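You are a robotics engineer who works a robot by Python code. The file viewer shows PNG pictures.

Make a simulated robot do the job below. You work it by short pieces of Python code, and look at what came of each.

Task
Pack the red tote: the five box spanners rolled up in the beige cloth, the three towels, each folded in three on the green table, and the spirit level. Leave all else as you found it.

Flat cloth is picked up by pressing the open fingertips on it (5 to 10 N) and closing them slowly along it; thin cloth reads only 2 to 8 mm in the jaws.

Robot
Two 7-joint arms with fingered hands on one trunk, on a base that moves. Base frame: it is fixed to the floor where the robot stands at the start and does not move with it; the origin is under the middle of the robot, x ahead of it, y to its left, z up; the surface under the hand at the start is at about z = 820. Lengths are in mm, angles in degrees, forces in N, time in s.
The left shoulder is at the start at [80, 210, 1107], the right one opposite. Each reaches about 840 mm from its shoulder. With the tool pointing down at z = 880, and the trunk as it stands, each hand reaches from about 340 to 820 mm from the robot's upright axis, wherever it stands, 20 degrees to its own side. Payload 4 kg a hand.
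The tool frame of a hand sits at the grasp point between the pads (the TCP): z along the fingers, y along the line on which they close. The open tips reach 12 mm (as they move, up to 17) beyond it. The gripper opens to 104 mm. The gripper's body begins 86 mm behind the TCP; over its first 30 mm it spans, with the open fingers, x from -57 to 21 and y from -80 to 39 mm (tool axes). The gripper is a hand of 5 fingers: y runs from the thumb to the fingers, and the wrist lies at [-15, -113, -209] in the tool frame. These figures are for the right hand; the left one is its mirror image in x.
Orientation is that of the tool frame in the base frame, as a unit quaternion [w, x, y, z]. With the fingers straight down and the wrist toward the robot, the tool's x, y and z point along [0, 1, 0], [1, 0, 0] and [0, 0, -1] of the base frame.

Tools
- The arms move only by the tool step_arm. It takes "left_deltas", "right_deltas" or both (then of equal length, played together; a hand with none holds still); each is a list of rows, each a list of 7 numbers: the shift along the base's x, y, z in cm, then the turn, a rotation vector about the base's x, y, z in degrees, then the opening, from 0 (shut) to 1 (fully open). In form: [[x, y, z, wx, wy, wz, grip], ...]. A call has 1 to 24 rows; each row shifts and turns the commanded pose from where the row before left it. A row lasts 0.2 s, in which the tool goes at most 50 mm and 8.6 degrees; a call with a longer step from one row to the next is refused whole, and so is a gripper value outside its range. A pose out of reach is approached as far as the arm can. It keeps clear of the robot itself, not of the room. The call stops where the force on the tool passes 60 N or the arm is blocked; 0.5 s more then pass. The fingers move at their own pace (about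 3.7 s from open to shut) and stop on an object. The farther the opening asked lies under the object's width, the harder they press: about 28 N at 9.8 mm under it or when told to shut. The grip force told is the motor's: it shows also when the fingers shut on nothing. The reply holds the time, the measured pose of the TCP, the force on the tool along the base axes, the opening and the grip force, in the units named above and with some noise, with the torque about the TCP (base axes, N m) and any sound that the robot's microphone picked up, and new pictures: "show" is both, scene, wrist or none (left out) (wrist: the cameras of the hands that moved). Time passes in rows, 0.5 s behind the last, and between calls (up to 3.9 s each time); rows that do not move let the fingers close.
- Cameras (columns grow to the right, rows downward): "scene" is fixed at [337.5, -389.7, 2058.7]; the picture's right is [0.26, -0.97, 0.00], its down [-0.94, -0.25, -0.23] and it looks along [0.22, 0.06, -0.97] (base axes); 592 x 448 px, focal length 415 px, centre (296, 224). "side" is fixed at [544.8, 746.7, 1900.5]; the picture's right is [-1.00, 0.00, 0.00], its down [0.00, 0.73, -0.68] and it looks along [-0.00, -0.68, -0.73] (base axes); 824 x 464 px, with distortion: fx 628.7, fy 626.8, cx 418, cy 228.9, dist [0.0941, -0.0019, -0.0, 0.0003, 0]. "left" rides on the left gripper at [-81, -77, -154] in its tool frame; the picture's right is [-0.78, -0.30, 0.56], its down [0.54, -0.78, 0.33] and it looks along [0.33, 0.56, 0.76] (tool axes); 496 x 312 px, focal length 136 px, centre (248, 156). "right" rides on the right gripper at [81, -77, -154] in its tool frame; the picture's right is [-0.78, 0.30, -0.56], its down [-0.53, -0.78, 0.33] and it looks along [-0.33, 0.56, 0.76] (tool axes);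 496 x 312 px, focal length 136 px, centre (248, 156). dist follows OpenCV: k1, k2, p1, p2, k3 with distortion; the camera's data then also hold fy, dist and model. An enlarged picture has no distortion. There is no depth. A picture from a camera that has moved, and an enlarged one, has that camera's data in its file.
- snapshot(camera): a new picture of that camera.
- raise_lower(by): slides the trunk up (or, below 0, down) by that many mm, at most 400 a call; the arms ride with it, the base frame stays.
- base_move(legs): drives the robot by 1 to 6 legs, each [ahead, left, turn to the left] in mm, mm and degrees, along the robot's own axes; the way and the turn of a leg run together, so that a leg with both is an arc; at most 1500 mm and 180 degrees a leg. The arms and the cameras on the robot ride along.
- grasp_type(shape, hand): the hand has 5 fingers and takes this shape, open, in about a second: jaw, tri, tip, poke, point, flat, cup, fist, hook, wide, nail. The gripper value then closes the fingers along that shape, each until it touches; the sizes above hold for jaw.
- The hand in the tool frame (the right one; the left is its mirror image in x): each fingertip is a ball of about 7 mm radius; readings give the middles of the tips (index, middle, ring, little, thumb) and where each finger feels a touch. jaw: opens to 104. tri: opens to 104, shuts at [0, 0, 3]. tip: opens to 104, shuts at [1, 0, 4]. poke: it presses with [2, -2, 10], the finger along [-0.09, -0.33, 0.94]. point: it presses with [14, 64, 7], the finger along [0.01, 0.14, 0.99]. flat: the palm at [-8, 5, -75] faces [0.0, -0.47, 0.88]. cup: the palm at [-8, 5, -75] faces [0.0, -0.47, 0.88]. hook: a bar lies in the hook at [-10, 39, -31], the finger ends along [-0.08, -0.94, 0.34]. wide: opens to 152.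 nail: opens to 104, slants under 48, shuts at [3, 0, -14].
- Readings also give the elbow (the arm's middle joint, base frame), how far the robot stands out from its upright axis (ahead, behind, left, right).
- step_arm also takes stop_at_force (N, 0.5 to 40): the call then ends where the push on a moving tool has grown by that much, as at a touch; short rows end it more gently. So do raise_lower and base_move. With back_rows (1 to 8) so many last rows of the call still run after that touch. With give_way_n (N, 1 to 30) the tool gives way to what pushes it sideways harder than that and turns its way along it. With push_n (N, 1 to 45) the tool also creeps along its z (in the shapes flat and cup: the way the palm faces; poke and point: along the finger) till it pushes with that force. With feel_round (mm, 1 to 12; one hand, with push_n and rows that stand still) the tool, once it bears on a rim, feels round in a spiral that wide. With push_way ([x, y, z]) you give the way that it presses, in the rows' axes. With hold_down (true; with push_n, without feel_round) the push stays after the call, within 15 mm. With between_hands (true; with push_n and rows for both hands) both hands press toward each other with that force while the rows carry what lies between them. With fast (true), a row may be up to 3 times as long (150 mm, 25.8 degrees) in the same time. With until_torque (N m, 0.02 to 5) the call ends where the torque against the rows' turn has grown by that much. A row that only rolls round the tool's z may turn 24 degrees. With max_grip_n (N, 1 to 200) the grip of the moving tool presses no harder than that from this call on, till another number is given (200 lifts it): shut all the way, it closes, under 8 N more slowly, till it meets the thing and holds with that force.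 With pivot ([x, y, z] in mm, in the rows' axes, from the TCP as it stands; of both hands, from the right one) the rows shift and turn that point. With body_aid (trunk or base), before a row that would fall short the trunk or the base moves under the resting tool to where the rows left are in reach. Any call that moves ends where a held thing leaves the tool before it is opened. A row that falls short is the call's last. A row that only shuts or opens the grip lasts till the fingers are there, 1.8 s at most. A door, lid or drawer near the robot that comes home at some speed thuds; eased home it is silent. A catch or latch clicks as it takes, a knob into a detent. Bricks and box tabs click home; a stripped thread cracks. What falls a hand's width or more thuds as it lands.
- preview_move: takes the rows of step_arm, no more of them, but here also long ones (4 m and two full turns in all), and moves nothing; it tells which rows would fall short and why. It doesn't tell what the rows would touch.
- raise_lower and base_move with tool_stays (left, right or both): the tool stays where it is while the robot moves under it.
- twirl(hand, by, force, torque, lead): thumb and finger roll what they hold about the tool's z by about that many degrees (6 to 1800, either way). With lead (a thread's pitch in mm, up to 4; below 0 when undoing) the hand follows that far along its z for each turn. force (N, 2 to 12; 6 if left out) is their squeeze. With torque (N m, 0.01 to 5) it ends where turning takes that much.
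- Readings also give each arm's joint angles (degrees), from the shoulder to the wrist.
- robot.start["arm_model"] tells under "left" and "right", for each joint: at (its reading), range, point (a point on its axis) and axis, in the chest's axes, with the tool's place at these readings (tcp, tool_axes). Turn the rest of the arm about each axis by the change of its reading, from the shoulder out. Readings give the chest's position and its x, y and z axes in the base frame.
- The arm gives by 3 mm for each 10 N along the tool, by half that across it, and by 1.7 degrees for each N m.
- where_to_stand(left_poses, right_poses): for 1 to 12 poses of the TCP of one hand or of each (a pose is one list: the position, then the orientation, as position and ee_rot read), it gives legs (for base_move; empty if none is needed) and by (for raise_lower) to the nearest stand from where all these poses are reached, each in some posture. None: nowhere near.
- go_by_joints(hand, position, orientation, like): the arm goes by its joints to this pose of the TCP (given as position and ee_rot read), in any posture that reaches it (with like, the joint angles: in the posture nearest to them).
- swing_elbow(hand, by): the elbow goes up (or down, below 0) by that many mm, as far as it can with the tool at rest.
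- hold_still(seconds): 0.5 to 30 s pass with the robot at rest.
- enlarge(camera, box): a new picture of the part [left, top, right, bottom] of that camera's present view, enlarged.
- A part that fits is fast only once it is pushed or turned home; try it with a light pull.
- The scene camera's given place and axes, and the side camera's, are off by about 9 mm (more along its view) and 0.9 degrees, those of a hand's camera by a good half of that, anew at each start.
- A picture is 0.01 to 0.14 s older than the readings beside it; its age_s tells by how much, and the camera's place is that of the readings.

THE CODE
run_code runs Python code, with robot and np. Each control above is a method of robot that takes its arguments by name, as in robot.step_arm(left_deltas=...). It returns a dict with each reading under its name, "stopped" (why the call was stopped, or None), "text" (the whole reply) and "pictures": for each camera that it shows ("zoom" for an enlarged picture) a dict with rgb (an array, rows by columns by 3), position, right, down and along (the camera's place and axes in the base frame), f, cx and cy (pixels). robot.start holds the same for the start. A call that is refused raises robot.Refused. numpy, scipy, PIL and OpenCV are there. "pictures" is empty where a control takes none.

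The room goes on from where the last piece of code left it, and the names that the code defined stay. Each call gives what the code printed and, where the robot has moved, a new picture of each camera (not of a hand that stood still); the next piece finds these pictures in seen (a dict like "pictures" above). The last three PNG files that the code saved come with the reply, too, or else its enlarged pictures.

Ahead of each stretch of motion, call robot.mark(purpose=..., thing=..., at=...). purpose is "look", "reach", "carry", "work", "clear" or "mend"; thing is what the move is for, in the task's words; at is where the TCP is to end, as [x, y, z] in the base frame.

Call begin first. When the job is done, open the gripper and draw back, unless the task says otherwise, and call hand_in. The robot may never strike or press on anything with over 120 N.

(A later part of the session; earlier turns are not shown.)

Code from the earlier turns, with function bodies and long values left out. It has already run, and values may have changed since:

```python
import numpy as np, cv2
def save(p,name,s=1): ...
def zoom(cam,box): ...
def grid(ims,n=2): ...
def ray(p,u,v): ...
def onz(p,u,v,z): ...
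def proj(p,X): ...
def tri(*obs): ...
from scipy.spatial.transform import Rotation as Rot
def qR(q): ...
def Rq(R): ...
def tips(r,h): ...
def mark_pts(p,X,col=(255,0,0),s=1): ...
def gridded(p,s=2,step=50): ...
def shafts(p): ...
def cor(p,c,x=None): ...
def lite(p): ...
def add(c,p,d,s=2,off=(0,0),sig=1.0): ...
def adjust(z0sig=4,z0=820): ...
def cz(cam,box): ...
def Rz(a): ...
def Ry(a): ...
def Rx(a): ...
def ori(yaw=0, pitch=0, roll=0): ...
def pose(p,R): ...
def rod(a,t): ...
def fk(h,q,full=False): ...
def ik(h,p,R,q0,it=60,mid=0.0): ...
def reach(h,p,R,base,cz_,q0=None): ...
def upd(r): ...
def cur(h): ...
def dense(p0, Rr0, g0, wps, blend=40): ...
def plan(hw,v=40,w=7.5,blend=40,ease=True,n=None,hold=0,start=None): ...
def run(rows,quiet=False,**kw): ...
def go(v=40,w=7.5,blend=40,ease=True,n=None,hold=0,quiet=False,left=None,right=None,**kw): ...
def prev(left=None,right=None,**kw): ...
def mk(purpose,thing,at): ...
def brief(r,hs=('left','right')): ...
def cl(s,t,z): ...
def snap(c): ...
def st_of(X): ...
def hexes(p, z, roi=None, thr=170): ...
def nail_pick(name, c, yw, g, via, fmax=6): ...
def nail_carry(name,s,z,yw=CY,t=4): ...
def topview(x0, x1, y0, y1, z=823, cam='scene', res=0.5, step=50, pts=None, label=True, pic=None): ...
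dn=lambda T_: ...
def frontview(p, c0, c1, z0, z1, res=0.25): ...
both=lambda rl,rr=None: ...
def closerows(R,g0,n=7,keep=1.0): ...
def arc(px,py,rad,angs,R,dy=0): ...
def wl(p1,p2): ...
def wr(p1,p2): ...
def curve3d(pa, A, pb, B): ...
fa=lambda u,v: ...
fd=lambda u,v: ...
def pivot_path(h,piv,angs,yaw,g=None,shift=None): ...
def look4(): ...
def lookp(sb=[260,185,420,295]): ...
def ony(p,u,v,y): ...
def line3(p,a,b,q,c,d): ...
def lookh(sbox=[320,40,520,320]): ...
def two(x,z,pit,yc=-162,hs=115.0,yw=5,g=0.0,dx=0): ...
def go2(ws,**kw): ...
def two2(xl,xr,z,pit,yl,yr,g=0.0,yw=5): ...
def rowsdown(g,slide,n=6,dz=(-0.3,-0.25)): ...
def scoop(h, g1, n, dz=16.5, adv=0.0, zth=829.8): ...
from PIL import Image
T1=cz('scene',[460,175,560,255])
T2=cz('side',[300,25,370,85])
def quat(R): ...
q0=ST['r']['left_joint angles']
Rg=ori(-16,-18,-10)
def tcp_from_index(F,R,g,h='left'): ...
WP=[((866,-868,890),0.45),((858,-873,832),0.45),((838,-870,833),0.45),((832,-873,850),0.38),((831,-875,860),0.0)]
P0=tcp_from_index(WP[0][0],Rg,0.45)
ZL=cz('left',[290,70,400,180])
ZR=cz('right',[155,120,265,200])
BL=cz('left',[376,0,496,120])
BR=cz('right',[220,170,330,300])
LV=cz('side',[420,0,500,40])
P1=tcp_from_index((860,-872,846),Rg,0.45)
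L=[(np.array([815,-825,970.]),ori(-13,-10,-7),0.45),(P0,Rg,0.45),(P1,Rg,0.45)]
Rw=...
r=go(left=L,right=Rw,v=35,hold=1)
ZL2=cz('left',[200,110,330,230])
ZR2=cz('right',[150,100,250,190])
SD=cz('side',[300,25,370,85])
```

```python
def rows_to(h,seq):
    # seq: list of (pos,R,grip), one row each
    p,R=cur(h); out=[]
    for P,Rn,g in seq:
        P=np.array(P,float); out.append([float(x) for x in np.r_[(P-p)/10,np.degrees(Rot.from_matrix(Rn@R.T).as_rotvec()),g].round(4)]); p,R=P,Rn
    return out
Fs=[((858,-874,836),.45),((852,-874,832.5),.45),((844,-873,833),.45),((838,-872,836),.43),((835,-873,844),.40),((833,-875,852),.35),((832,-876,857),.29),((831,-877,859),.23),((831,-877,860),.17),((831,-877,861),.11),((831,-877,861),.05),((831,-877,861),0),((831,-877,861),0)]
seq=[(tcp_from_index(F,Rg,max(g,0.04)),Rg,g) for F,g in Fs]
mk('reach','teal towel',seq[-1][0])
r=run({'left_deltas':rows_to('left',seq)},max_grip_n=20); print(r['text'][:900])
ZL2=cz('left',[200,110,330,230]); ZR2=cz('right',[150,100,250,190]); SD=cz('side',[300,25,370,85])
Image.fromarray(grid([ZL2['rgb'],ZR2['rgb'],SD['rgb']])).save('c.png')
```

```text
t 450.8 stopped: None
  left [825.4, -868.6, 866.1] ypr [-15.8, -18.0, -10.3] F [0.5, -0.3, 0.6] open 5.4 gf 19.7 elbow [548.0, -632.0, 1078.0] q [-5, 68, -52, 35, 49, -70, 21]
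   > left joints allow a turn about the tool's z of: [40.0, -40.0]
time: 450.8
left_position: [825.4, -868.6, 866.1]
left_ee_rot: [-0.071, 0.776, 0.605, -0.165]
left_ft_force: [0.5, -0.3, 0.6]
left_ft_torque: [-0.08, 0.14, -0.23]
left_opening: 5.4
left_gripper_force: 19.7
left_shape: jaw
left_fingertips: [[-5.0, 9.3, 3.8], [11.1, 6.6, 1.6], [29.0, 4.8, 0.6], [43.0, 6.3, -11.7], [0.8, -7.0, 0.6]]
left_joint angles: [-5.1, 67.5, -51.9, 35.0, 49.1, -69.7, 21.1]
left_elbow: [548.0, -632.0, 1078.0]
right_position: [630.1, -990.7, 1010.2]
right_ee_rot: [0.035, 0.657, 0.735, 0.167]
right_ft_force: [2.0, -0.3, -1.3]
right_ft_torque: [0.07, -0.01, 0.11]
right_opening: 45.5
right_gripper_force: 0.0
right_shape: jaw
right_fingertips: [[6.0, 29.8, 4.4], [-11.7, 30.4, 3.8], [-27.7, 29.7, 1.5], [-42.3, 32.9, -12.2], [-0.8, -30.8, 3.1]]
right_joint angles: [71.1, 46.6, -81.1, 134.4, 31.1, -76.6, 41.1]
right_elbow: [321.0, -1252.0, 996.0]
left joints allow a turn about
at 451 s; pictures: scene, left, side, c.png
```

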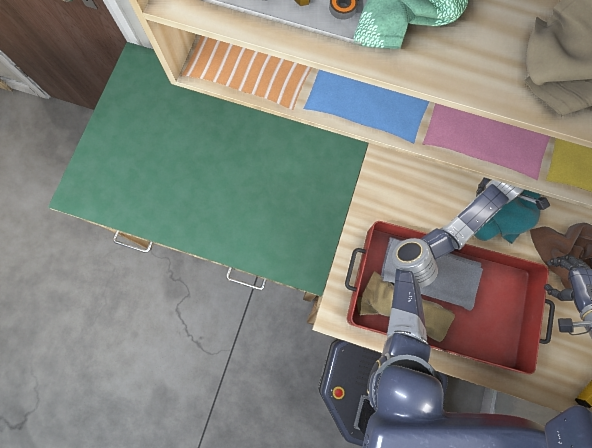

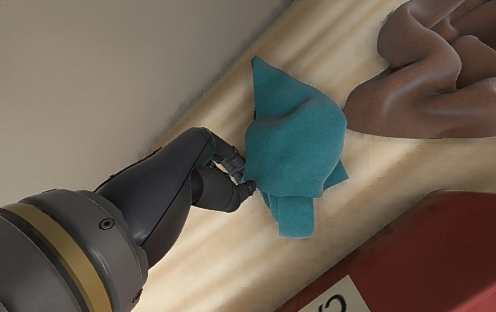

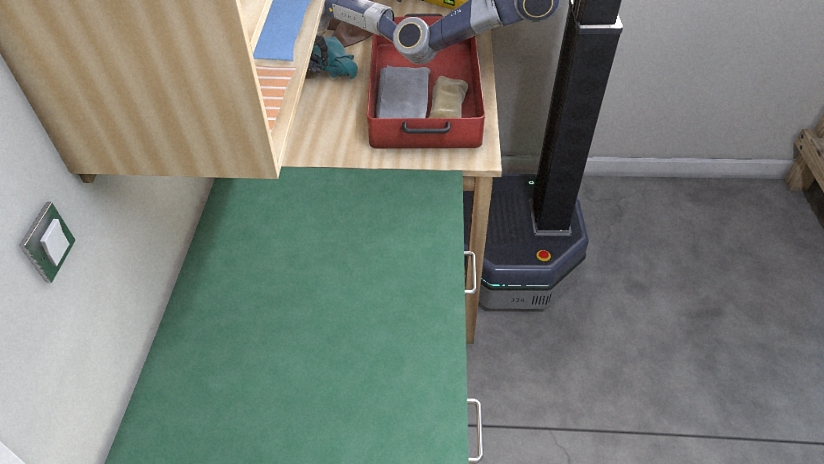

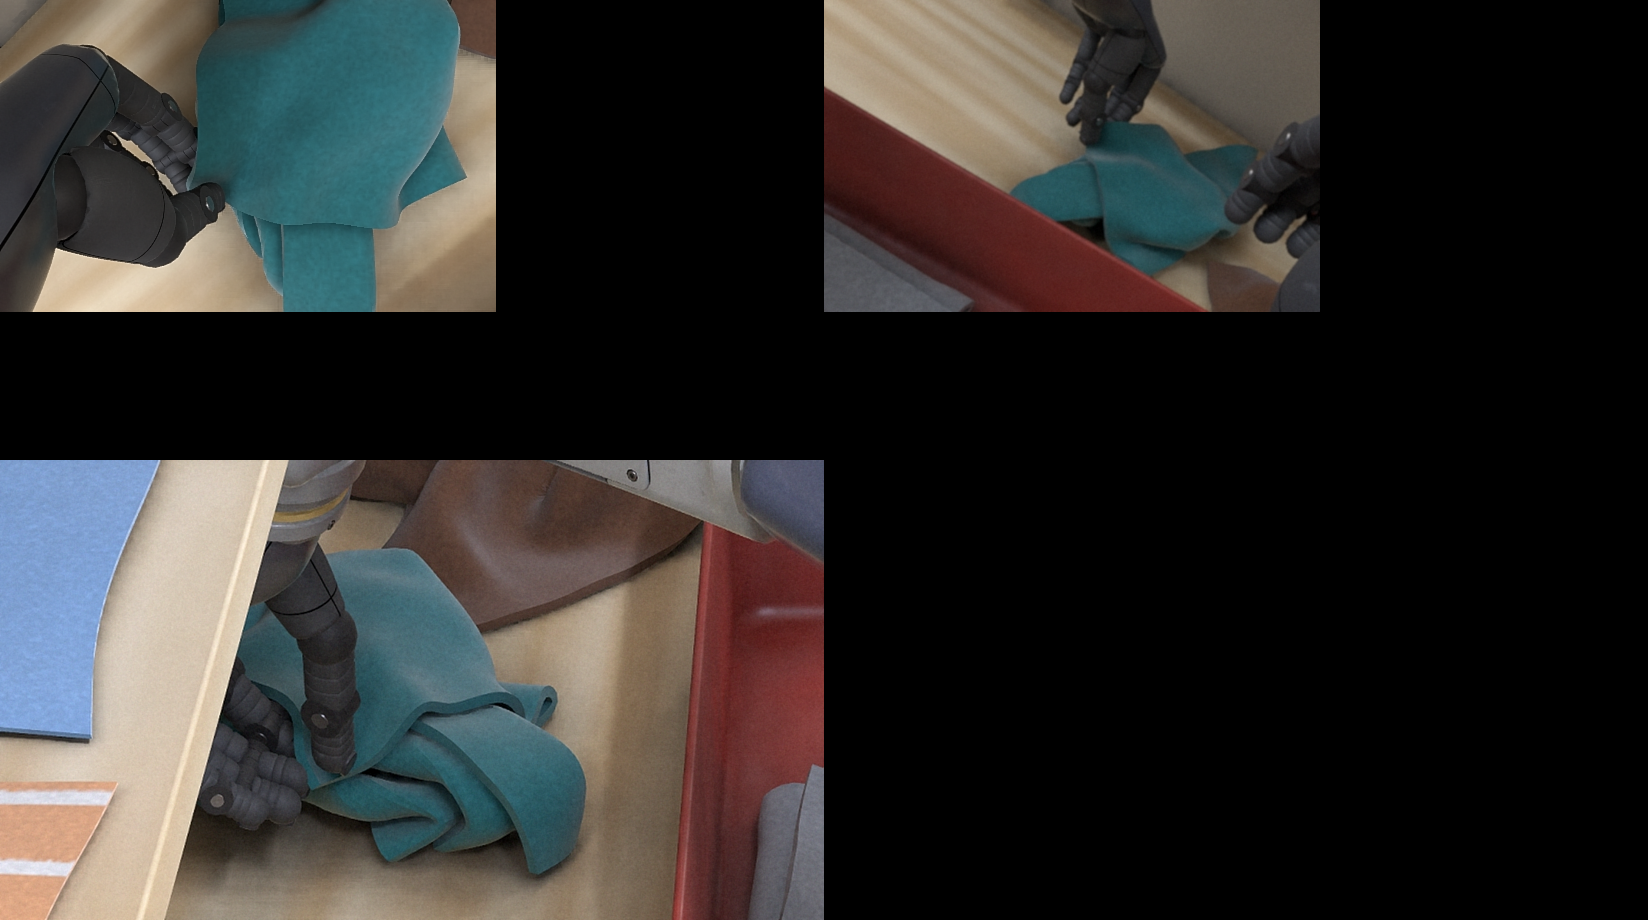

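```python
mk('carry','teal towel',(880,-725,1050))
r=go(left=[(np.array([832,-862,915.]),ori(-15,-8,-8),0),(np.array([855,-820,990.]),ori(-10,15,-4),0),(np.array([880,-725,1050.]),ori(-5,35,0),0)],v=30)
Image.fromarray(grid([cz('left',[186,90,346,260])['rgb'],snap('right')['rgb'],cz('side',[280,0,440,130])['rgb']])).save('c.png')
```

```text
t 453.9 stopped: None
  left [879.8, -725.5, 1049.6] ypr [-5.2, 35.1, 0.1] F [0.5, 0.3, 0.2] open 3.1 gf 19.8 elbow [480.0, -495.0, 1025.0] q [28, 55, -60, 89, 5, -56, 43]
   > left joints allow a turn about the tool's z of: [190.0, -160.0]
at 455 s; pictures: scene, left, side, c.png
```

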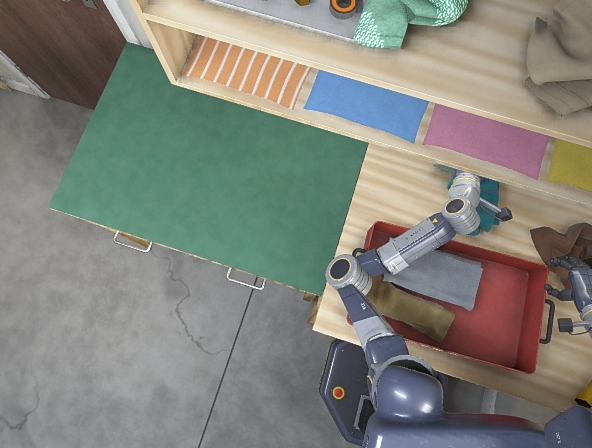

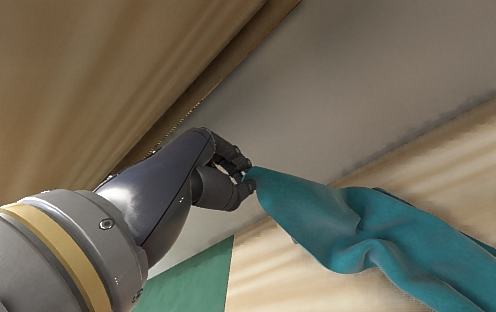

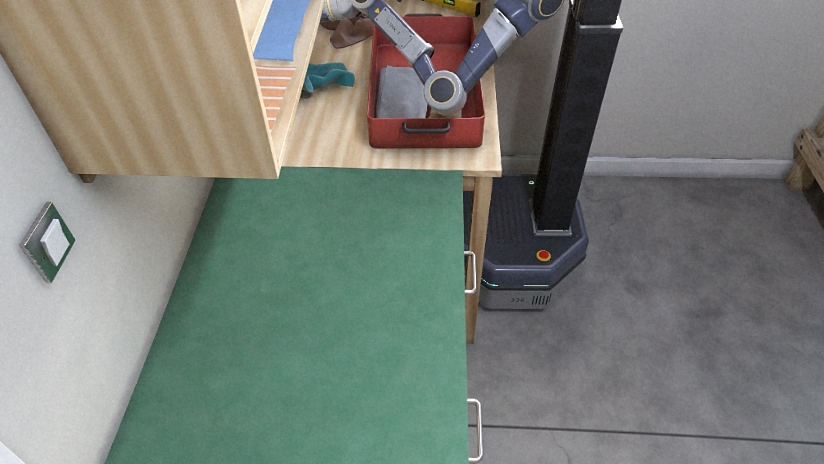

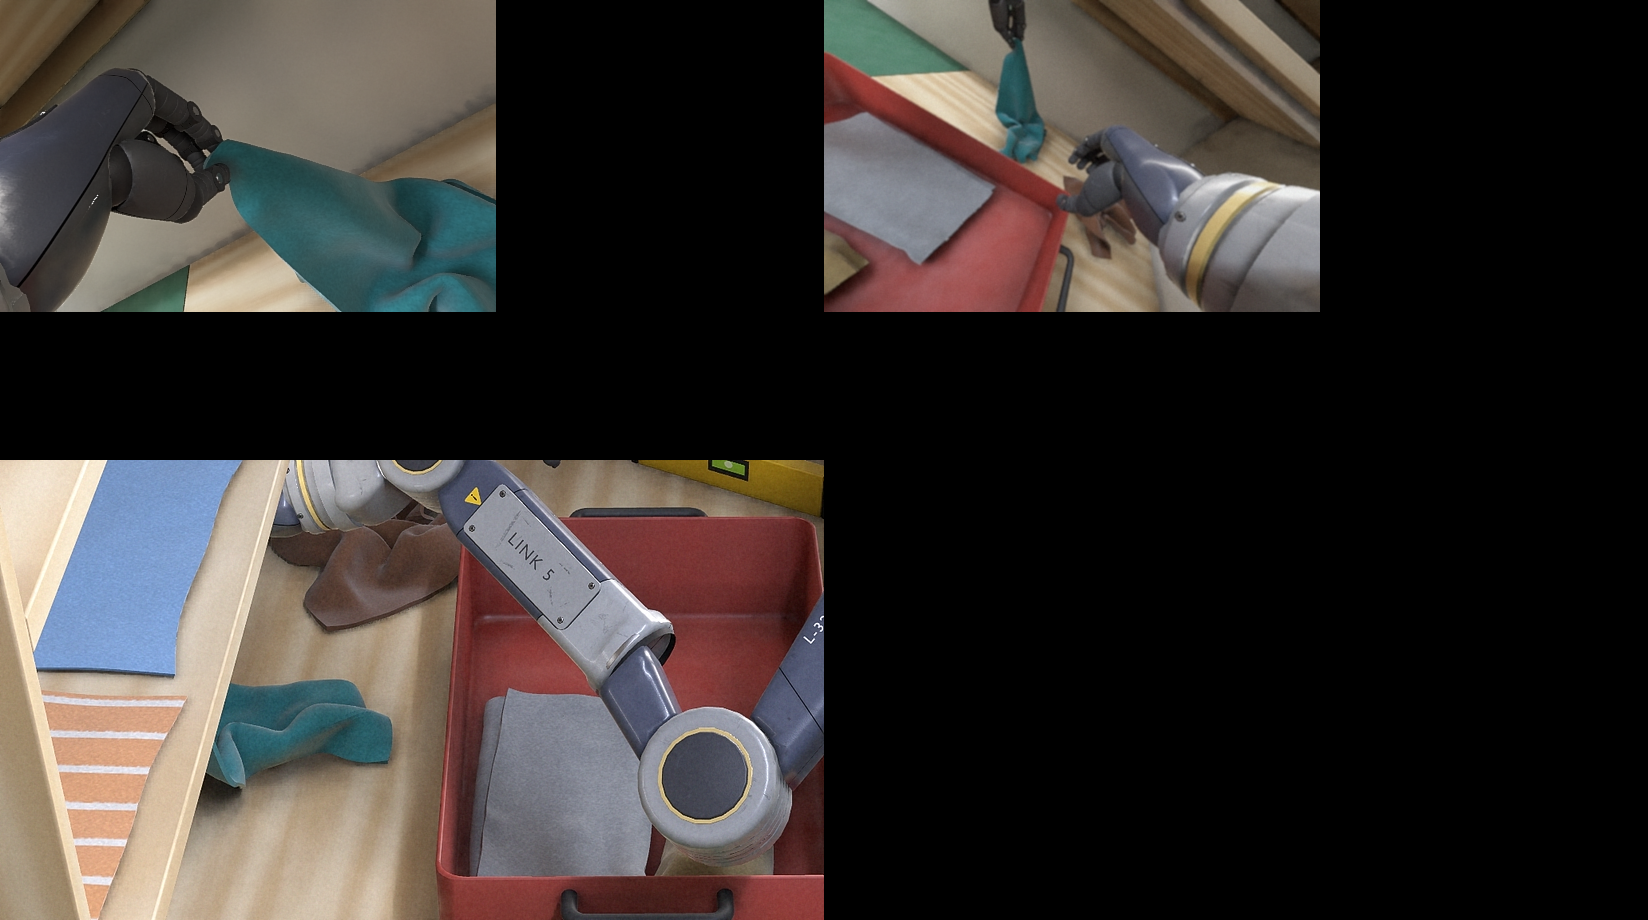

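```python
mk('carry','teal towel',(783,-58,1050))
r=upd(robot.base_move(legs=[[-146,109,0.5],[0,445,0],[48,112,0]])); brief(r,['left','right']); print(r['robot x, y, heading'])
Image.fromarray(grid([cz('left',[186,90,346,260])['rgb'],snap('right')['rgb'],cz('side',[240,100,440,320])['rgb']])).save('c.png')
```

```text
t 460.2 stopped: None
  left [779.1, -45.7, 1050.1] ypr [-4.2, 35.1, 0.1] F [-0.6, 0.2, 0.0] open 3.1 gf 20.2 elbow [375.0, 176.0, 1025.0] q [28, 55, -60, 89, 5, -56, 43]
  right [534.5, -315.6, 1010.3] ypr [6.1, 17.0, 10.0] F [1.9, 0.0, 0.1] open 45.5 gf 0.0 elbow [230.0, -584.0, 996.0] q [71, 46, -81, 134, 31, -76, 41]
[93.3, -166.5, 0.5]
at 461 s; pictures: scene, right, left, side, c.png
```

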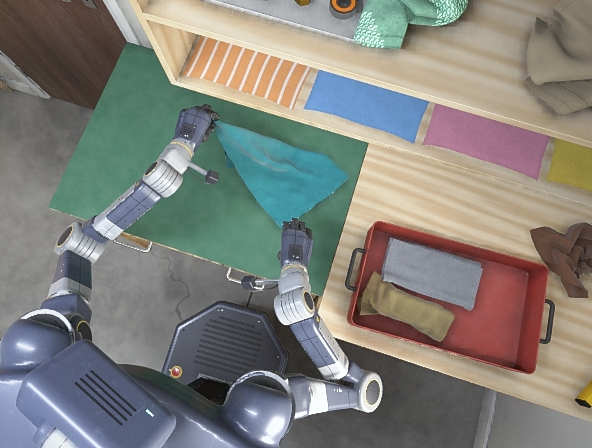

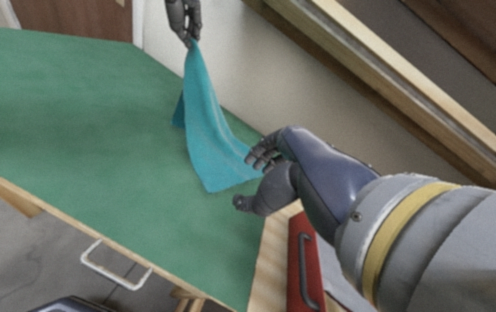

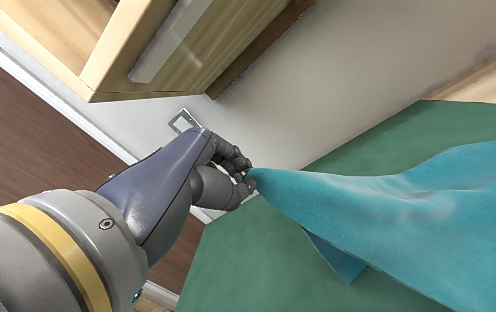

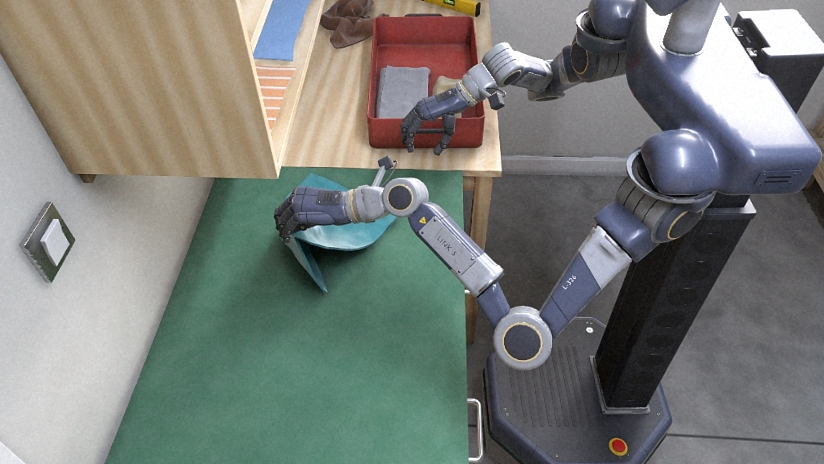

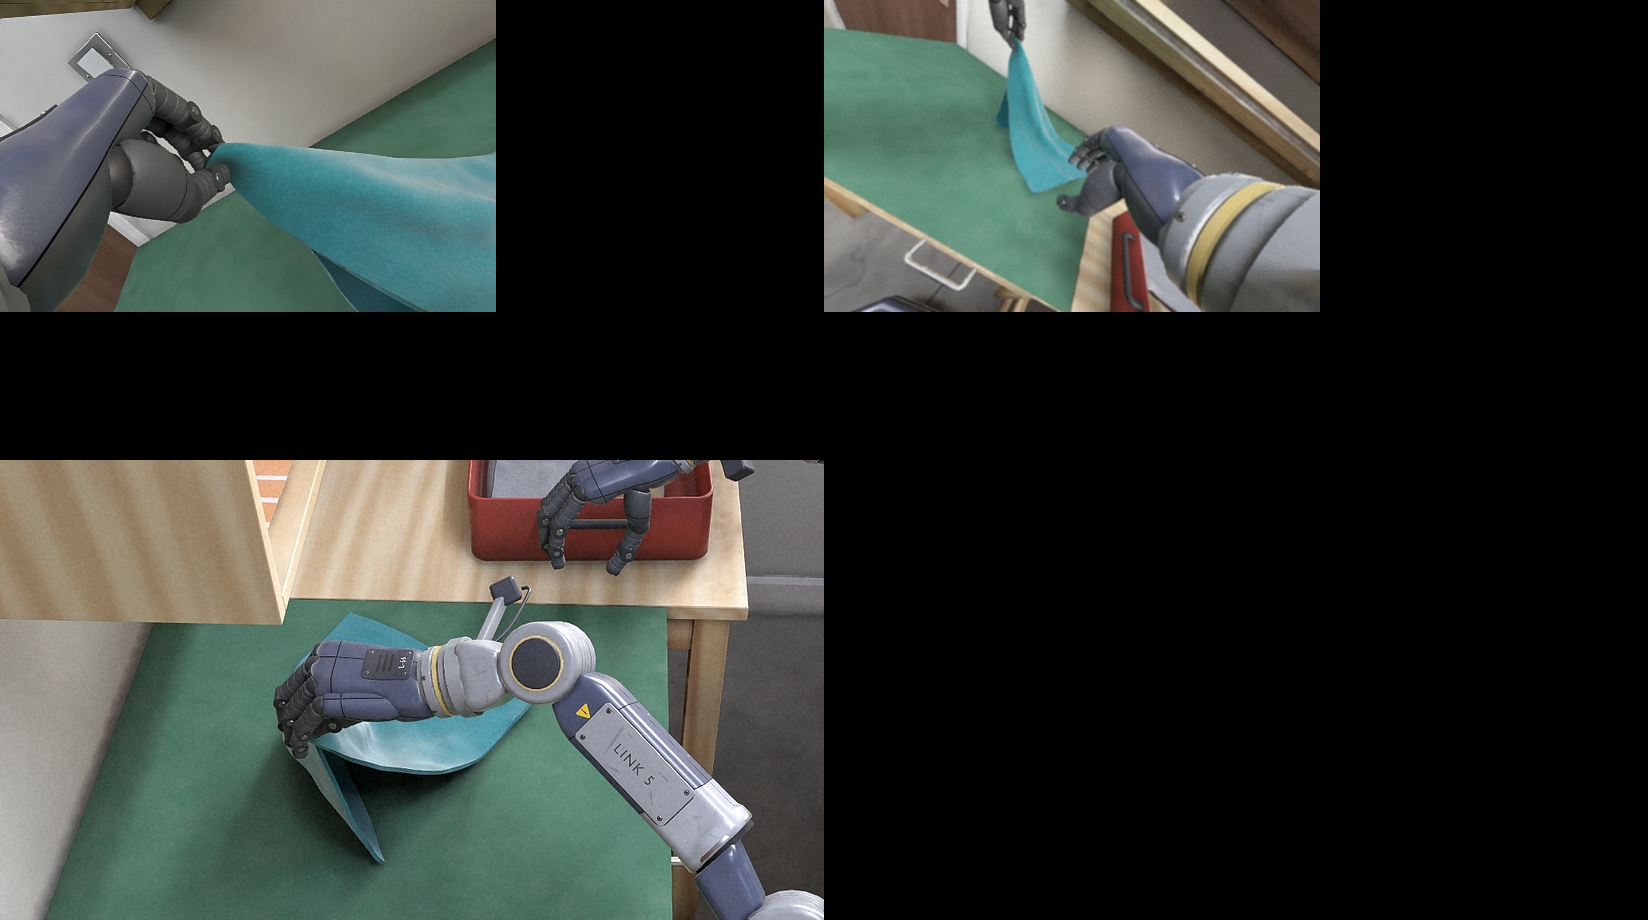

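```python
A1=cz('side',[260,160,420,310]); A2=cz('right',[150,20,290,210]); A3=cz('scene',[190,100,370,250]); A4=cz('left',[230,130,400,312])
Image.fromarray(grid([gridded(A1,2)[:,200:1450],gridded(A3,2)],2)).save('a.png'); Image.fromarray(grid([gridded(A2,2),gridded(A4,2)],2)).save('b.png')
```

```text
at 461 s; pictures: b.png
```

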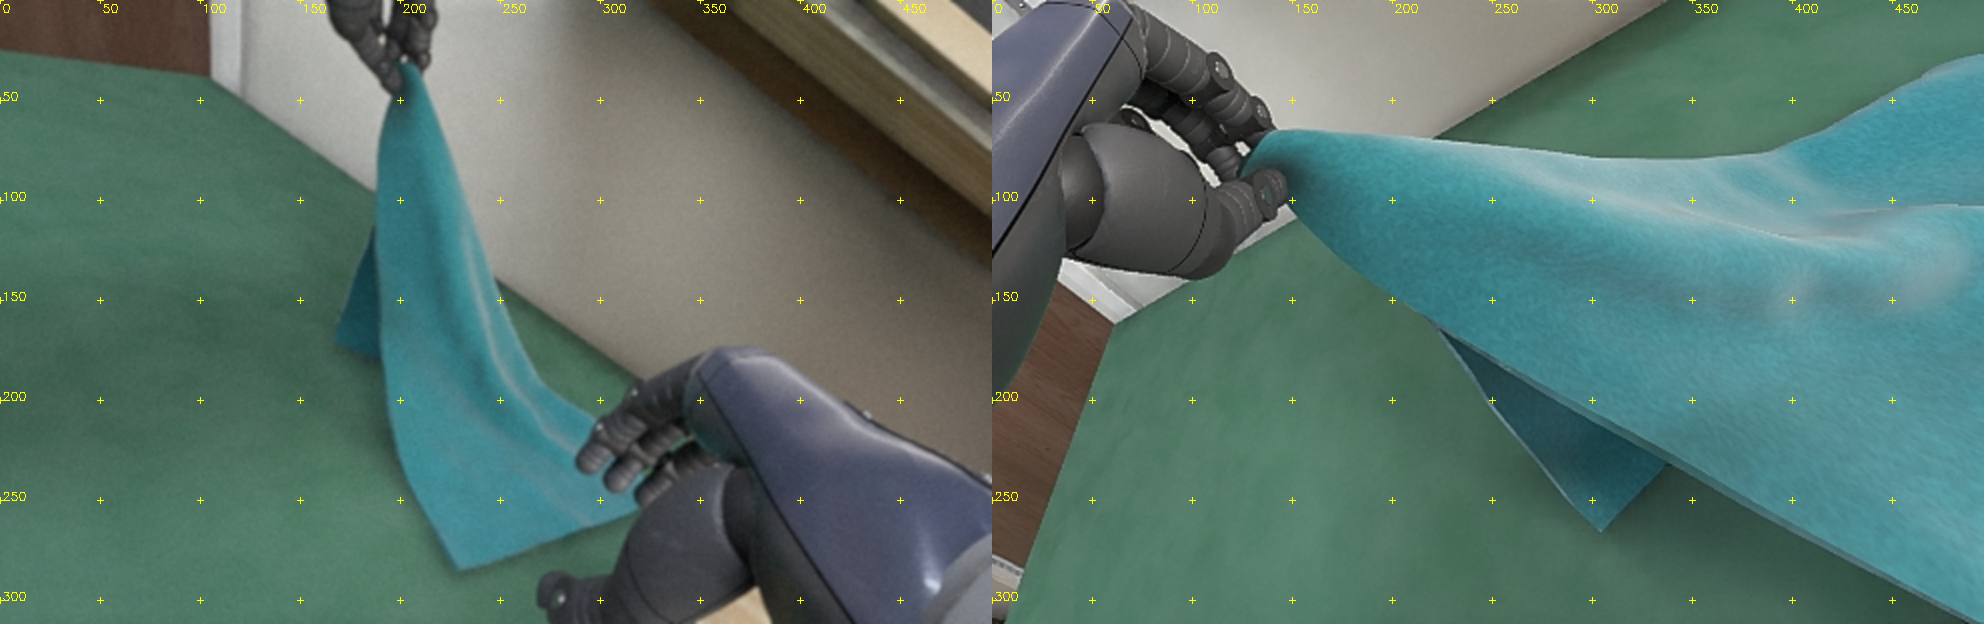

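```python
Image.fromarray(gridded(A1,2)).save('a.png'); Image.fromarray(gridded(A3,2)).save('c.png')
cA=tri((A2,167,172),(A4,304,265)); print('A',cA)
print('B',onz(A2,229,285,824))
S=snap('scene'); print('D',onz(S,349,177,824), onz(snap('side'),327,292,824))
```

```text
A (array([743.7, -65.2, 820.7]), [1.8, 1.8])
B [ 600.06491159 -286.66306878  824.        ]
D [ 816.54812599 -440.25497211  824.        ] [741.18506764 -65.76822388 824.        ]
at 461 s; pictures: a.png, c.png
```

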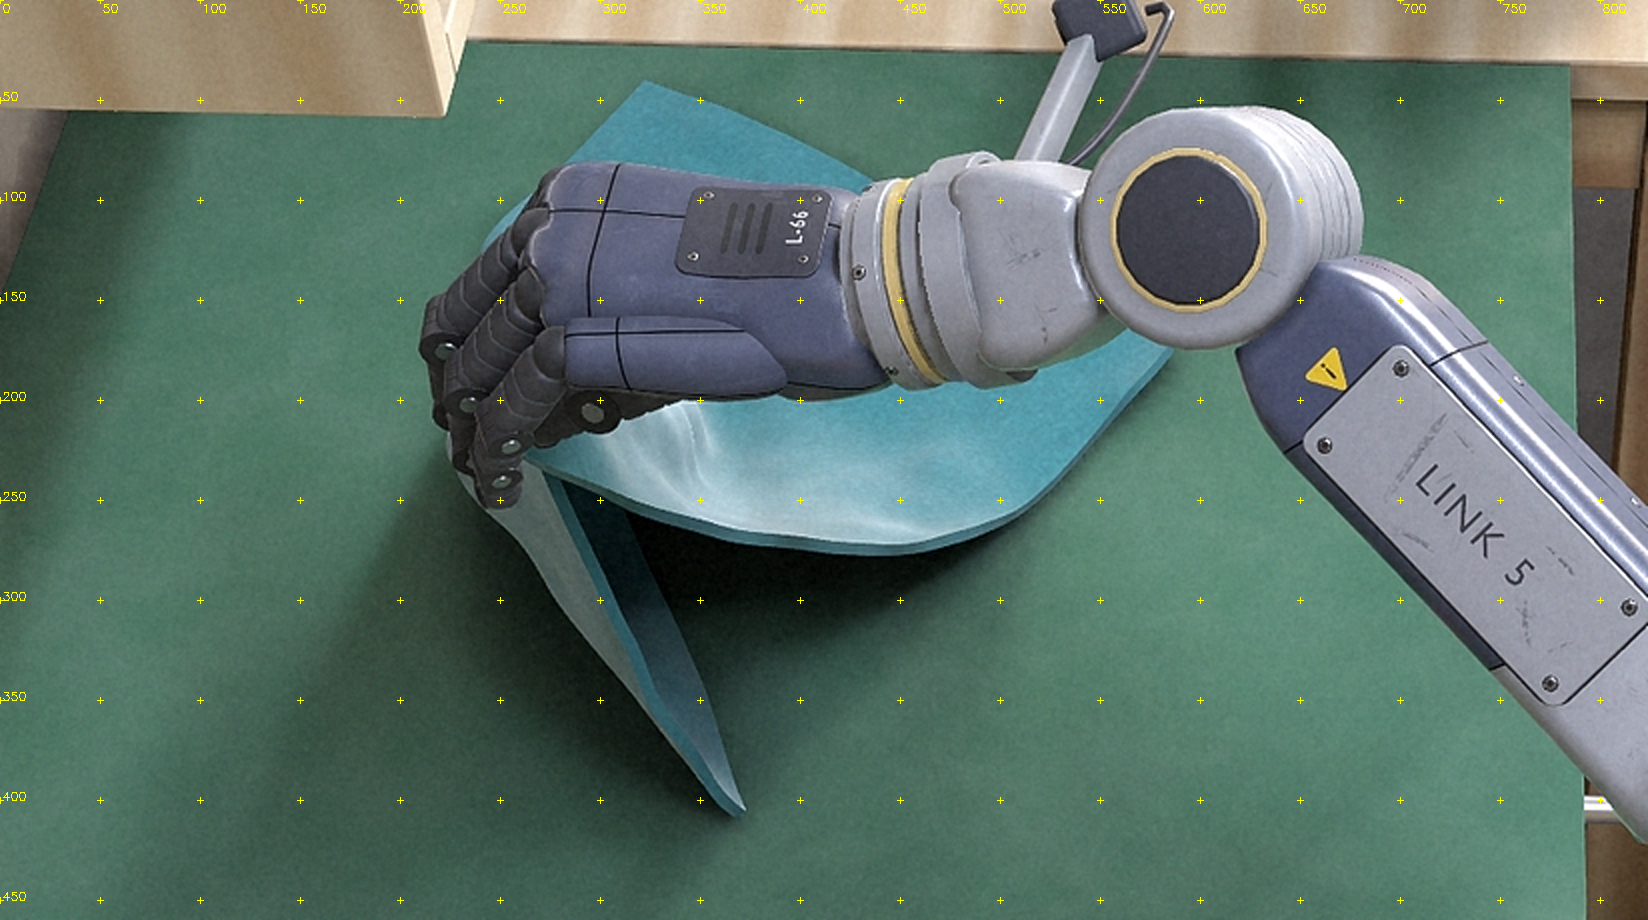

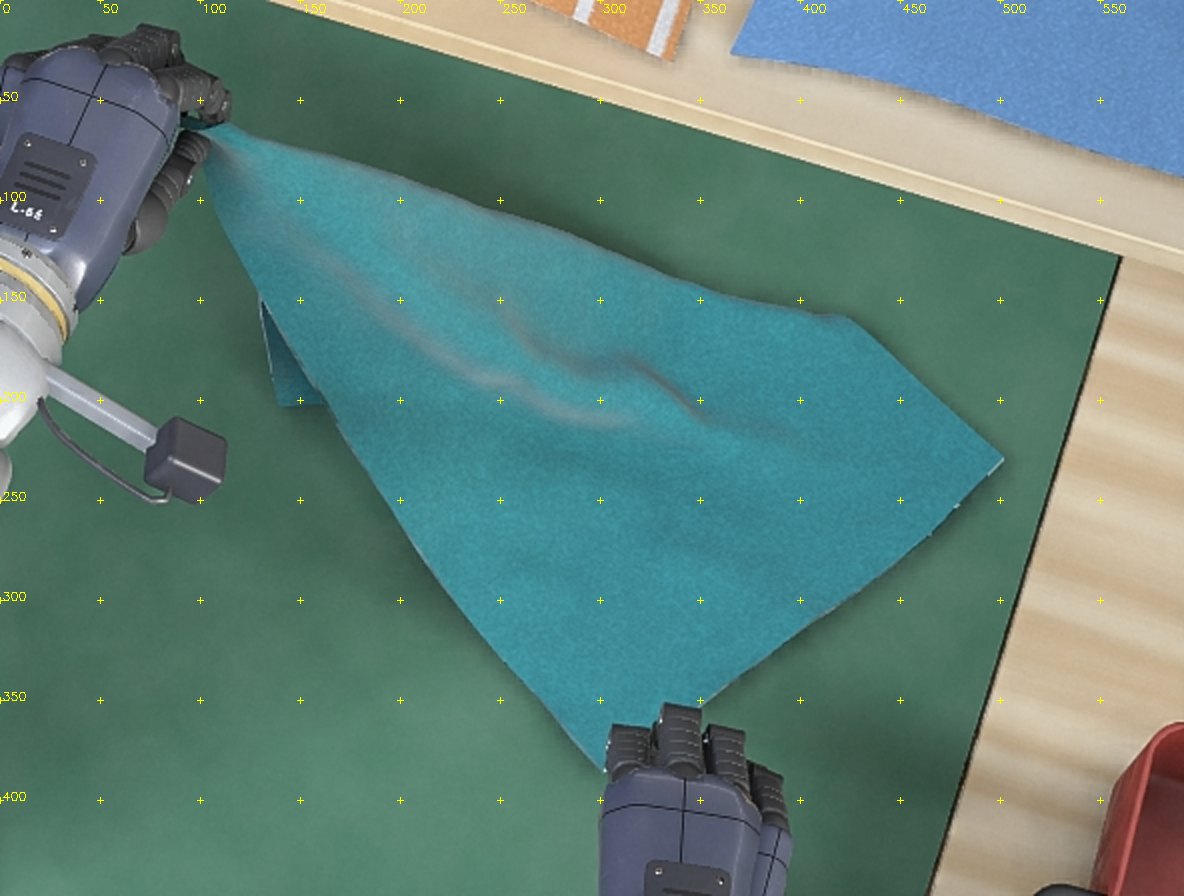

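```python
L=[(np.array([660,-47,1110.]),ori(-12,33,0),0),(np.array([605,-47,1200.]),ori(-18,32,-5),0),(np.array([590,-47,1285.]),ori(-22,32,-10),0)]
Rw=[(np.array([530,-300,1015.]),ori(5,15,30),0.45),(np.array([530,-280,1020.]),ori(5,12,50),0.45),(np.array([540,-255,1025.]),ori(5,10,70),0.45)]
prev(left=L,right=Rw,v=30)
mk('carry','teal towel',(590,-47,1285))
r=go(left=L,right=Rw,v=30,hold=2)
lookh()
```

```text
12 rows: every row is in reach
left fingertips at the last pose, as now bent (base frame): [[596.0, -58.0, 1288.0], [602.0, -40.0, 1285.0], [604.0, -23.0, 1281.0], [608.0, -7.0, 1292.0], [585.0, -46.0, 1281.0]]
right fingertips at the last pose, as now bent (base frame): [[568.0, -247.0, 1034.0], [572.0, -252.0, 1019.0], [575.0, -261.0, 1004.0], [581.0, -277.0, 996.0], [510.0, -255.0, 1018.0]]
t 463.5 stopped: None
  left [589.7, -47.5, 1285.7] ypr [-22.2, 31.9, -10.0] F [-0.5, 1.7, 1.7] open 3.1 gf 20.1 elbow [397.0, 236.0, 1145.0] q [38, 82, -30, 109, 65, -88, 30]
  right [540.1, -254.8, 1025.2] ypr [4.9, 10.1, 70.1] F [0.3, -2.6, 0.4] open 45.5 gf 0.0 elbow [165.0, -495.0, 930.0] q [87, 24, -81, 111, 89, -59, 13]
   > left_mean force: [0.47, 0.88, 1.52]
   > right_mean force: [0.84, -3.13, -0.11]
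   > left joints allow a turn about the tool's z of: [120.0, -60.0]
   > right joints allow a turn about the tool's z of: [190.0, -170.0]
at 466 s; pictures: scene, right, left, side, b.png
```

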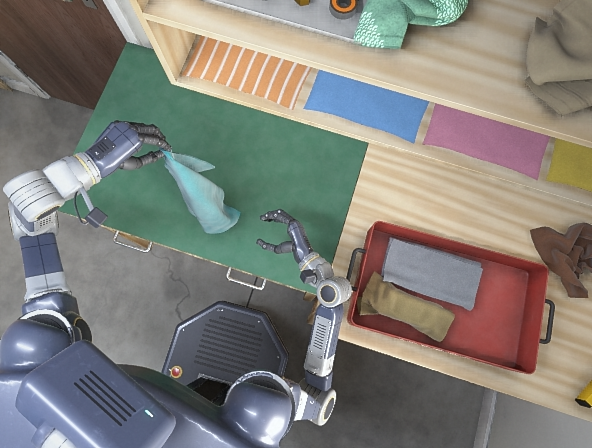

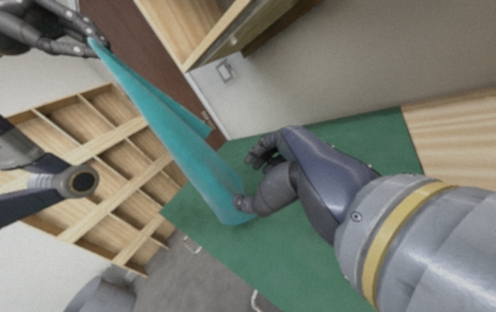

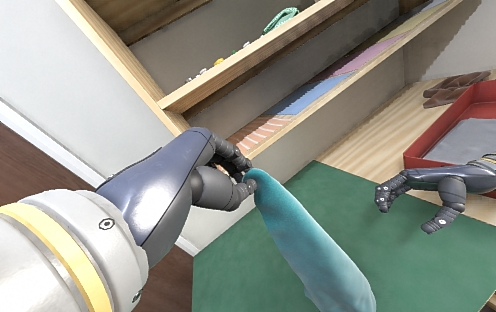

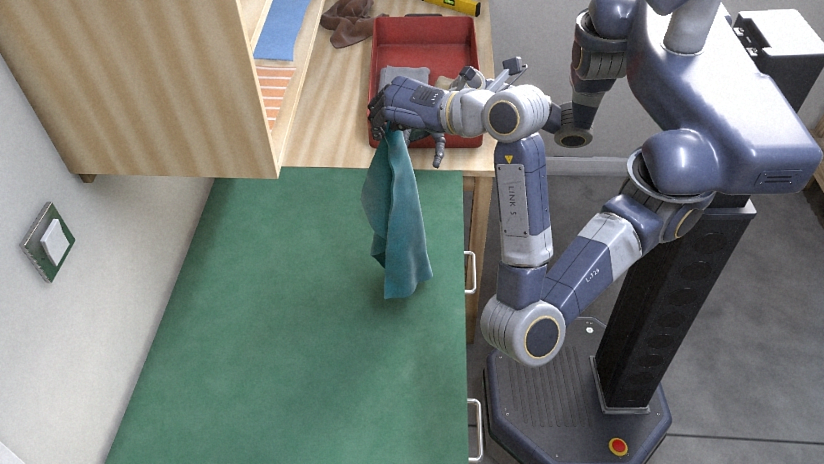

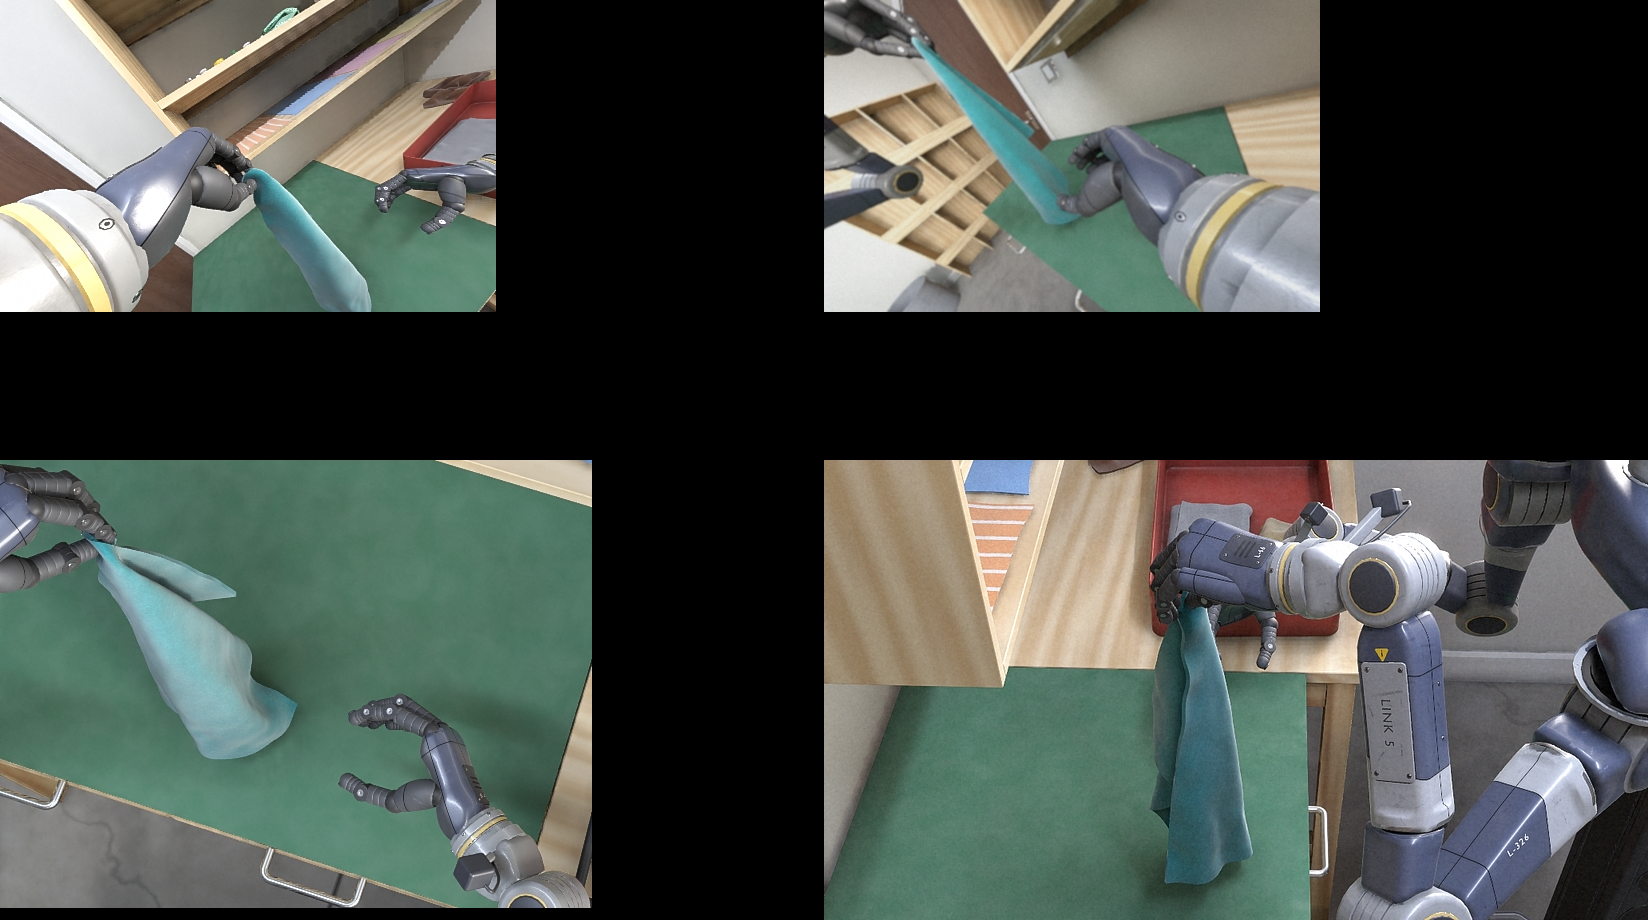

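```python
A1=cz('side',[340,120,440,305]); A2=cz('right',[150,70,250,190]); A3=cz('scene',[155,135,245,215])
Image.fromarray(gridded(A1,2)[:,450:1200]).save('a.png'); Image.fromarray(gridded(A2,2)).save('b.png'); Image.fromarray(gridded(A3,2)).save('c.png')
```

```text
at 471 s; pictures: a.png, b.png, c.png
```

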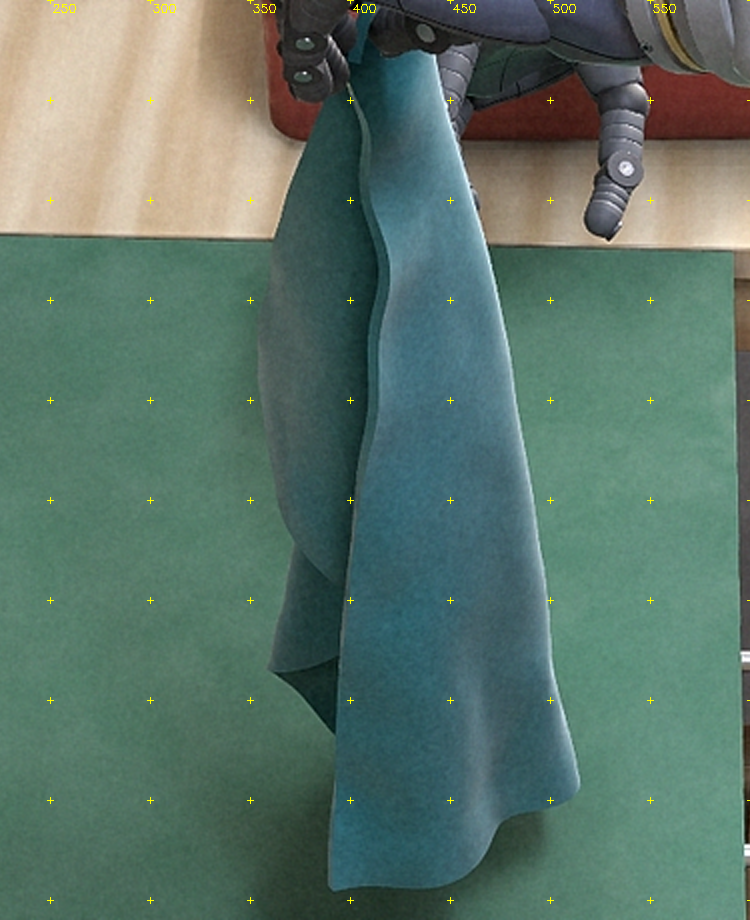

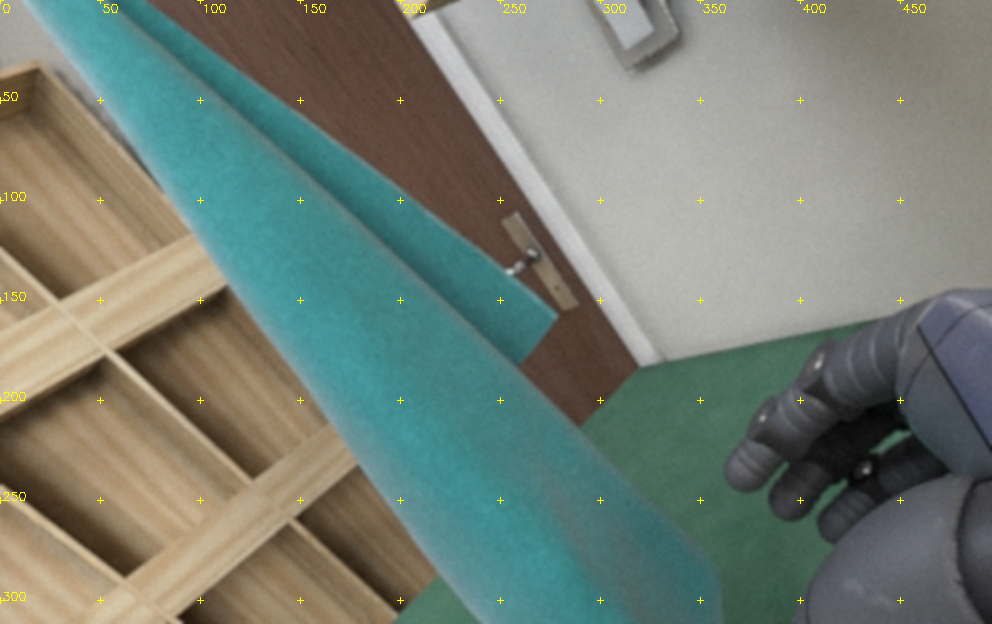

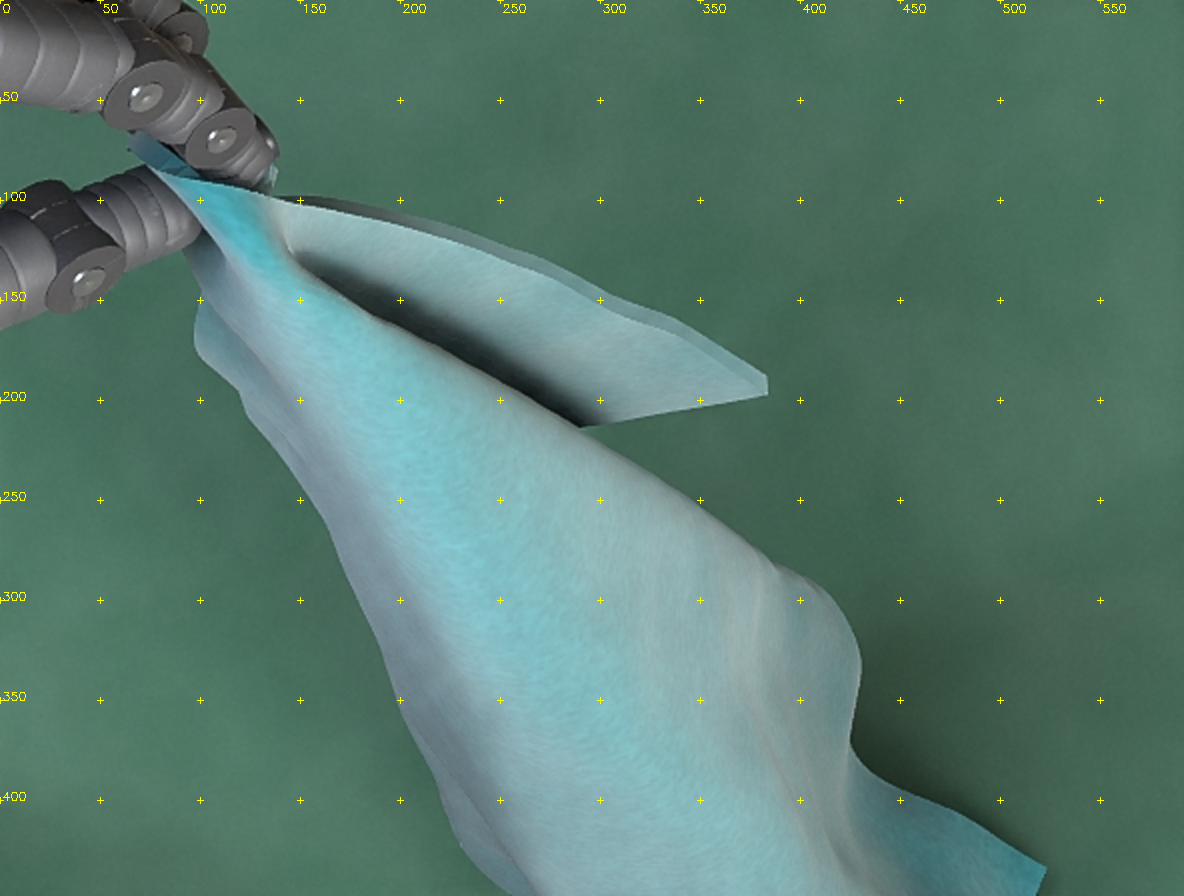

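```python
cA,e=tri((A2,279,158),(A3,383,193)); print(cA,e, proj(A1,[cA]))
print('short',[x[0] for x in curve3d(A2,[(250,136),(200,100),(150,62),(100,22)],A3,[(383,192),(340,166),(300,147),(250,125),(200,109),(150,100)])])
print('long',[x[0] for x in curve3d(A2,[(270,170),(261,181)],A3,[(383,196),(290,213),(250,221)])])
print('fold',[x[0] for x in curve3d(A2,[(150,88),(200,130),(260,183),(300,222),(350,272)],A3,[(150,135),(200,165),(290,213),(350,250),(390,283)])])
print('B corner',onz(A1,390,444,900),proj(A3,[onz(A1,390,444,900)]))
A2b=cz('right',[150,70,250,190]); A3b=cz('scene',[155,135,245,215])
print(np.abs(A3b['rgb'].astype(int)-A3['rgb']).mean())
Image.fromarray(grid([A3['rgb'],A3b['rgb'],A2['rgb'],A2b['rgb']])).save('a.png')
```

```text
[ 649.5 -100.8 1067.6] [0.8, 0.8] [[347.01874184 196.70754962]]
short [array([ 644.9,  -91.2, 1097.4]), array([ 636.4,  -73.6, 1143.3]), array([ 625.3,  -65.5, 1185.2]), array([ 613.6,  -64.1, 1221.4])]
long [array([ 643.4,  -87.5, 1061.4]), array([ 637.9,  -71.1, 1055.2])]
fold [array([ 602.4,  -81.3, 1167.2]), array([ 609.7,  -88.7, 1124.1]), array([ 616. , -102.9, 1062.6]), array([ 626.9,  -99.1, 1006.9]), array([657.4, -71.7, 900.4])]
B corner [619.94469433   7.44617872 900.        ] [[226.58910945 304.8248273 ]]
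1.0124653112934363
at 471 s; pictures: a.png
```

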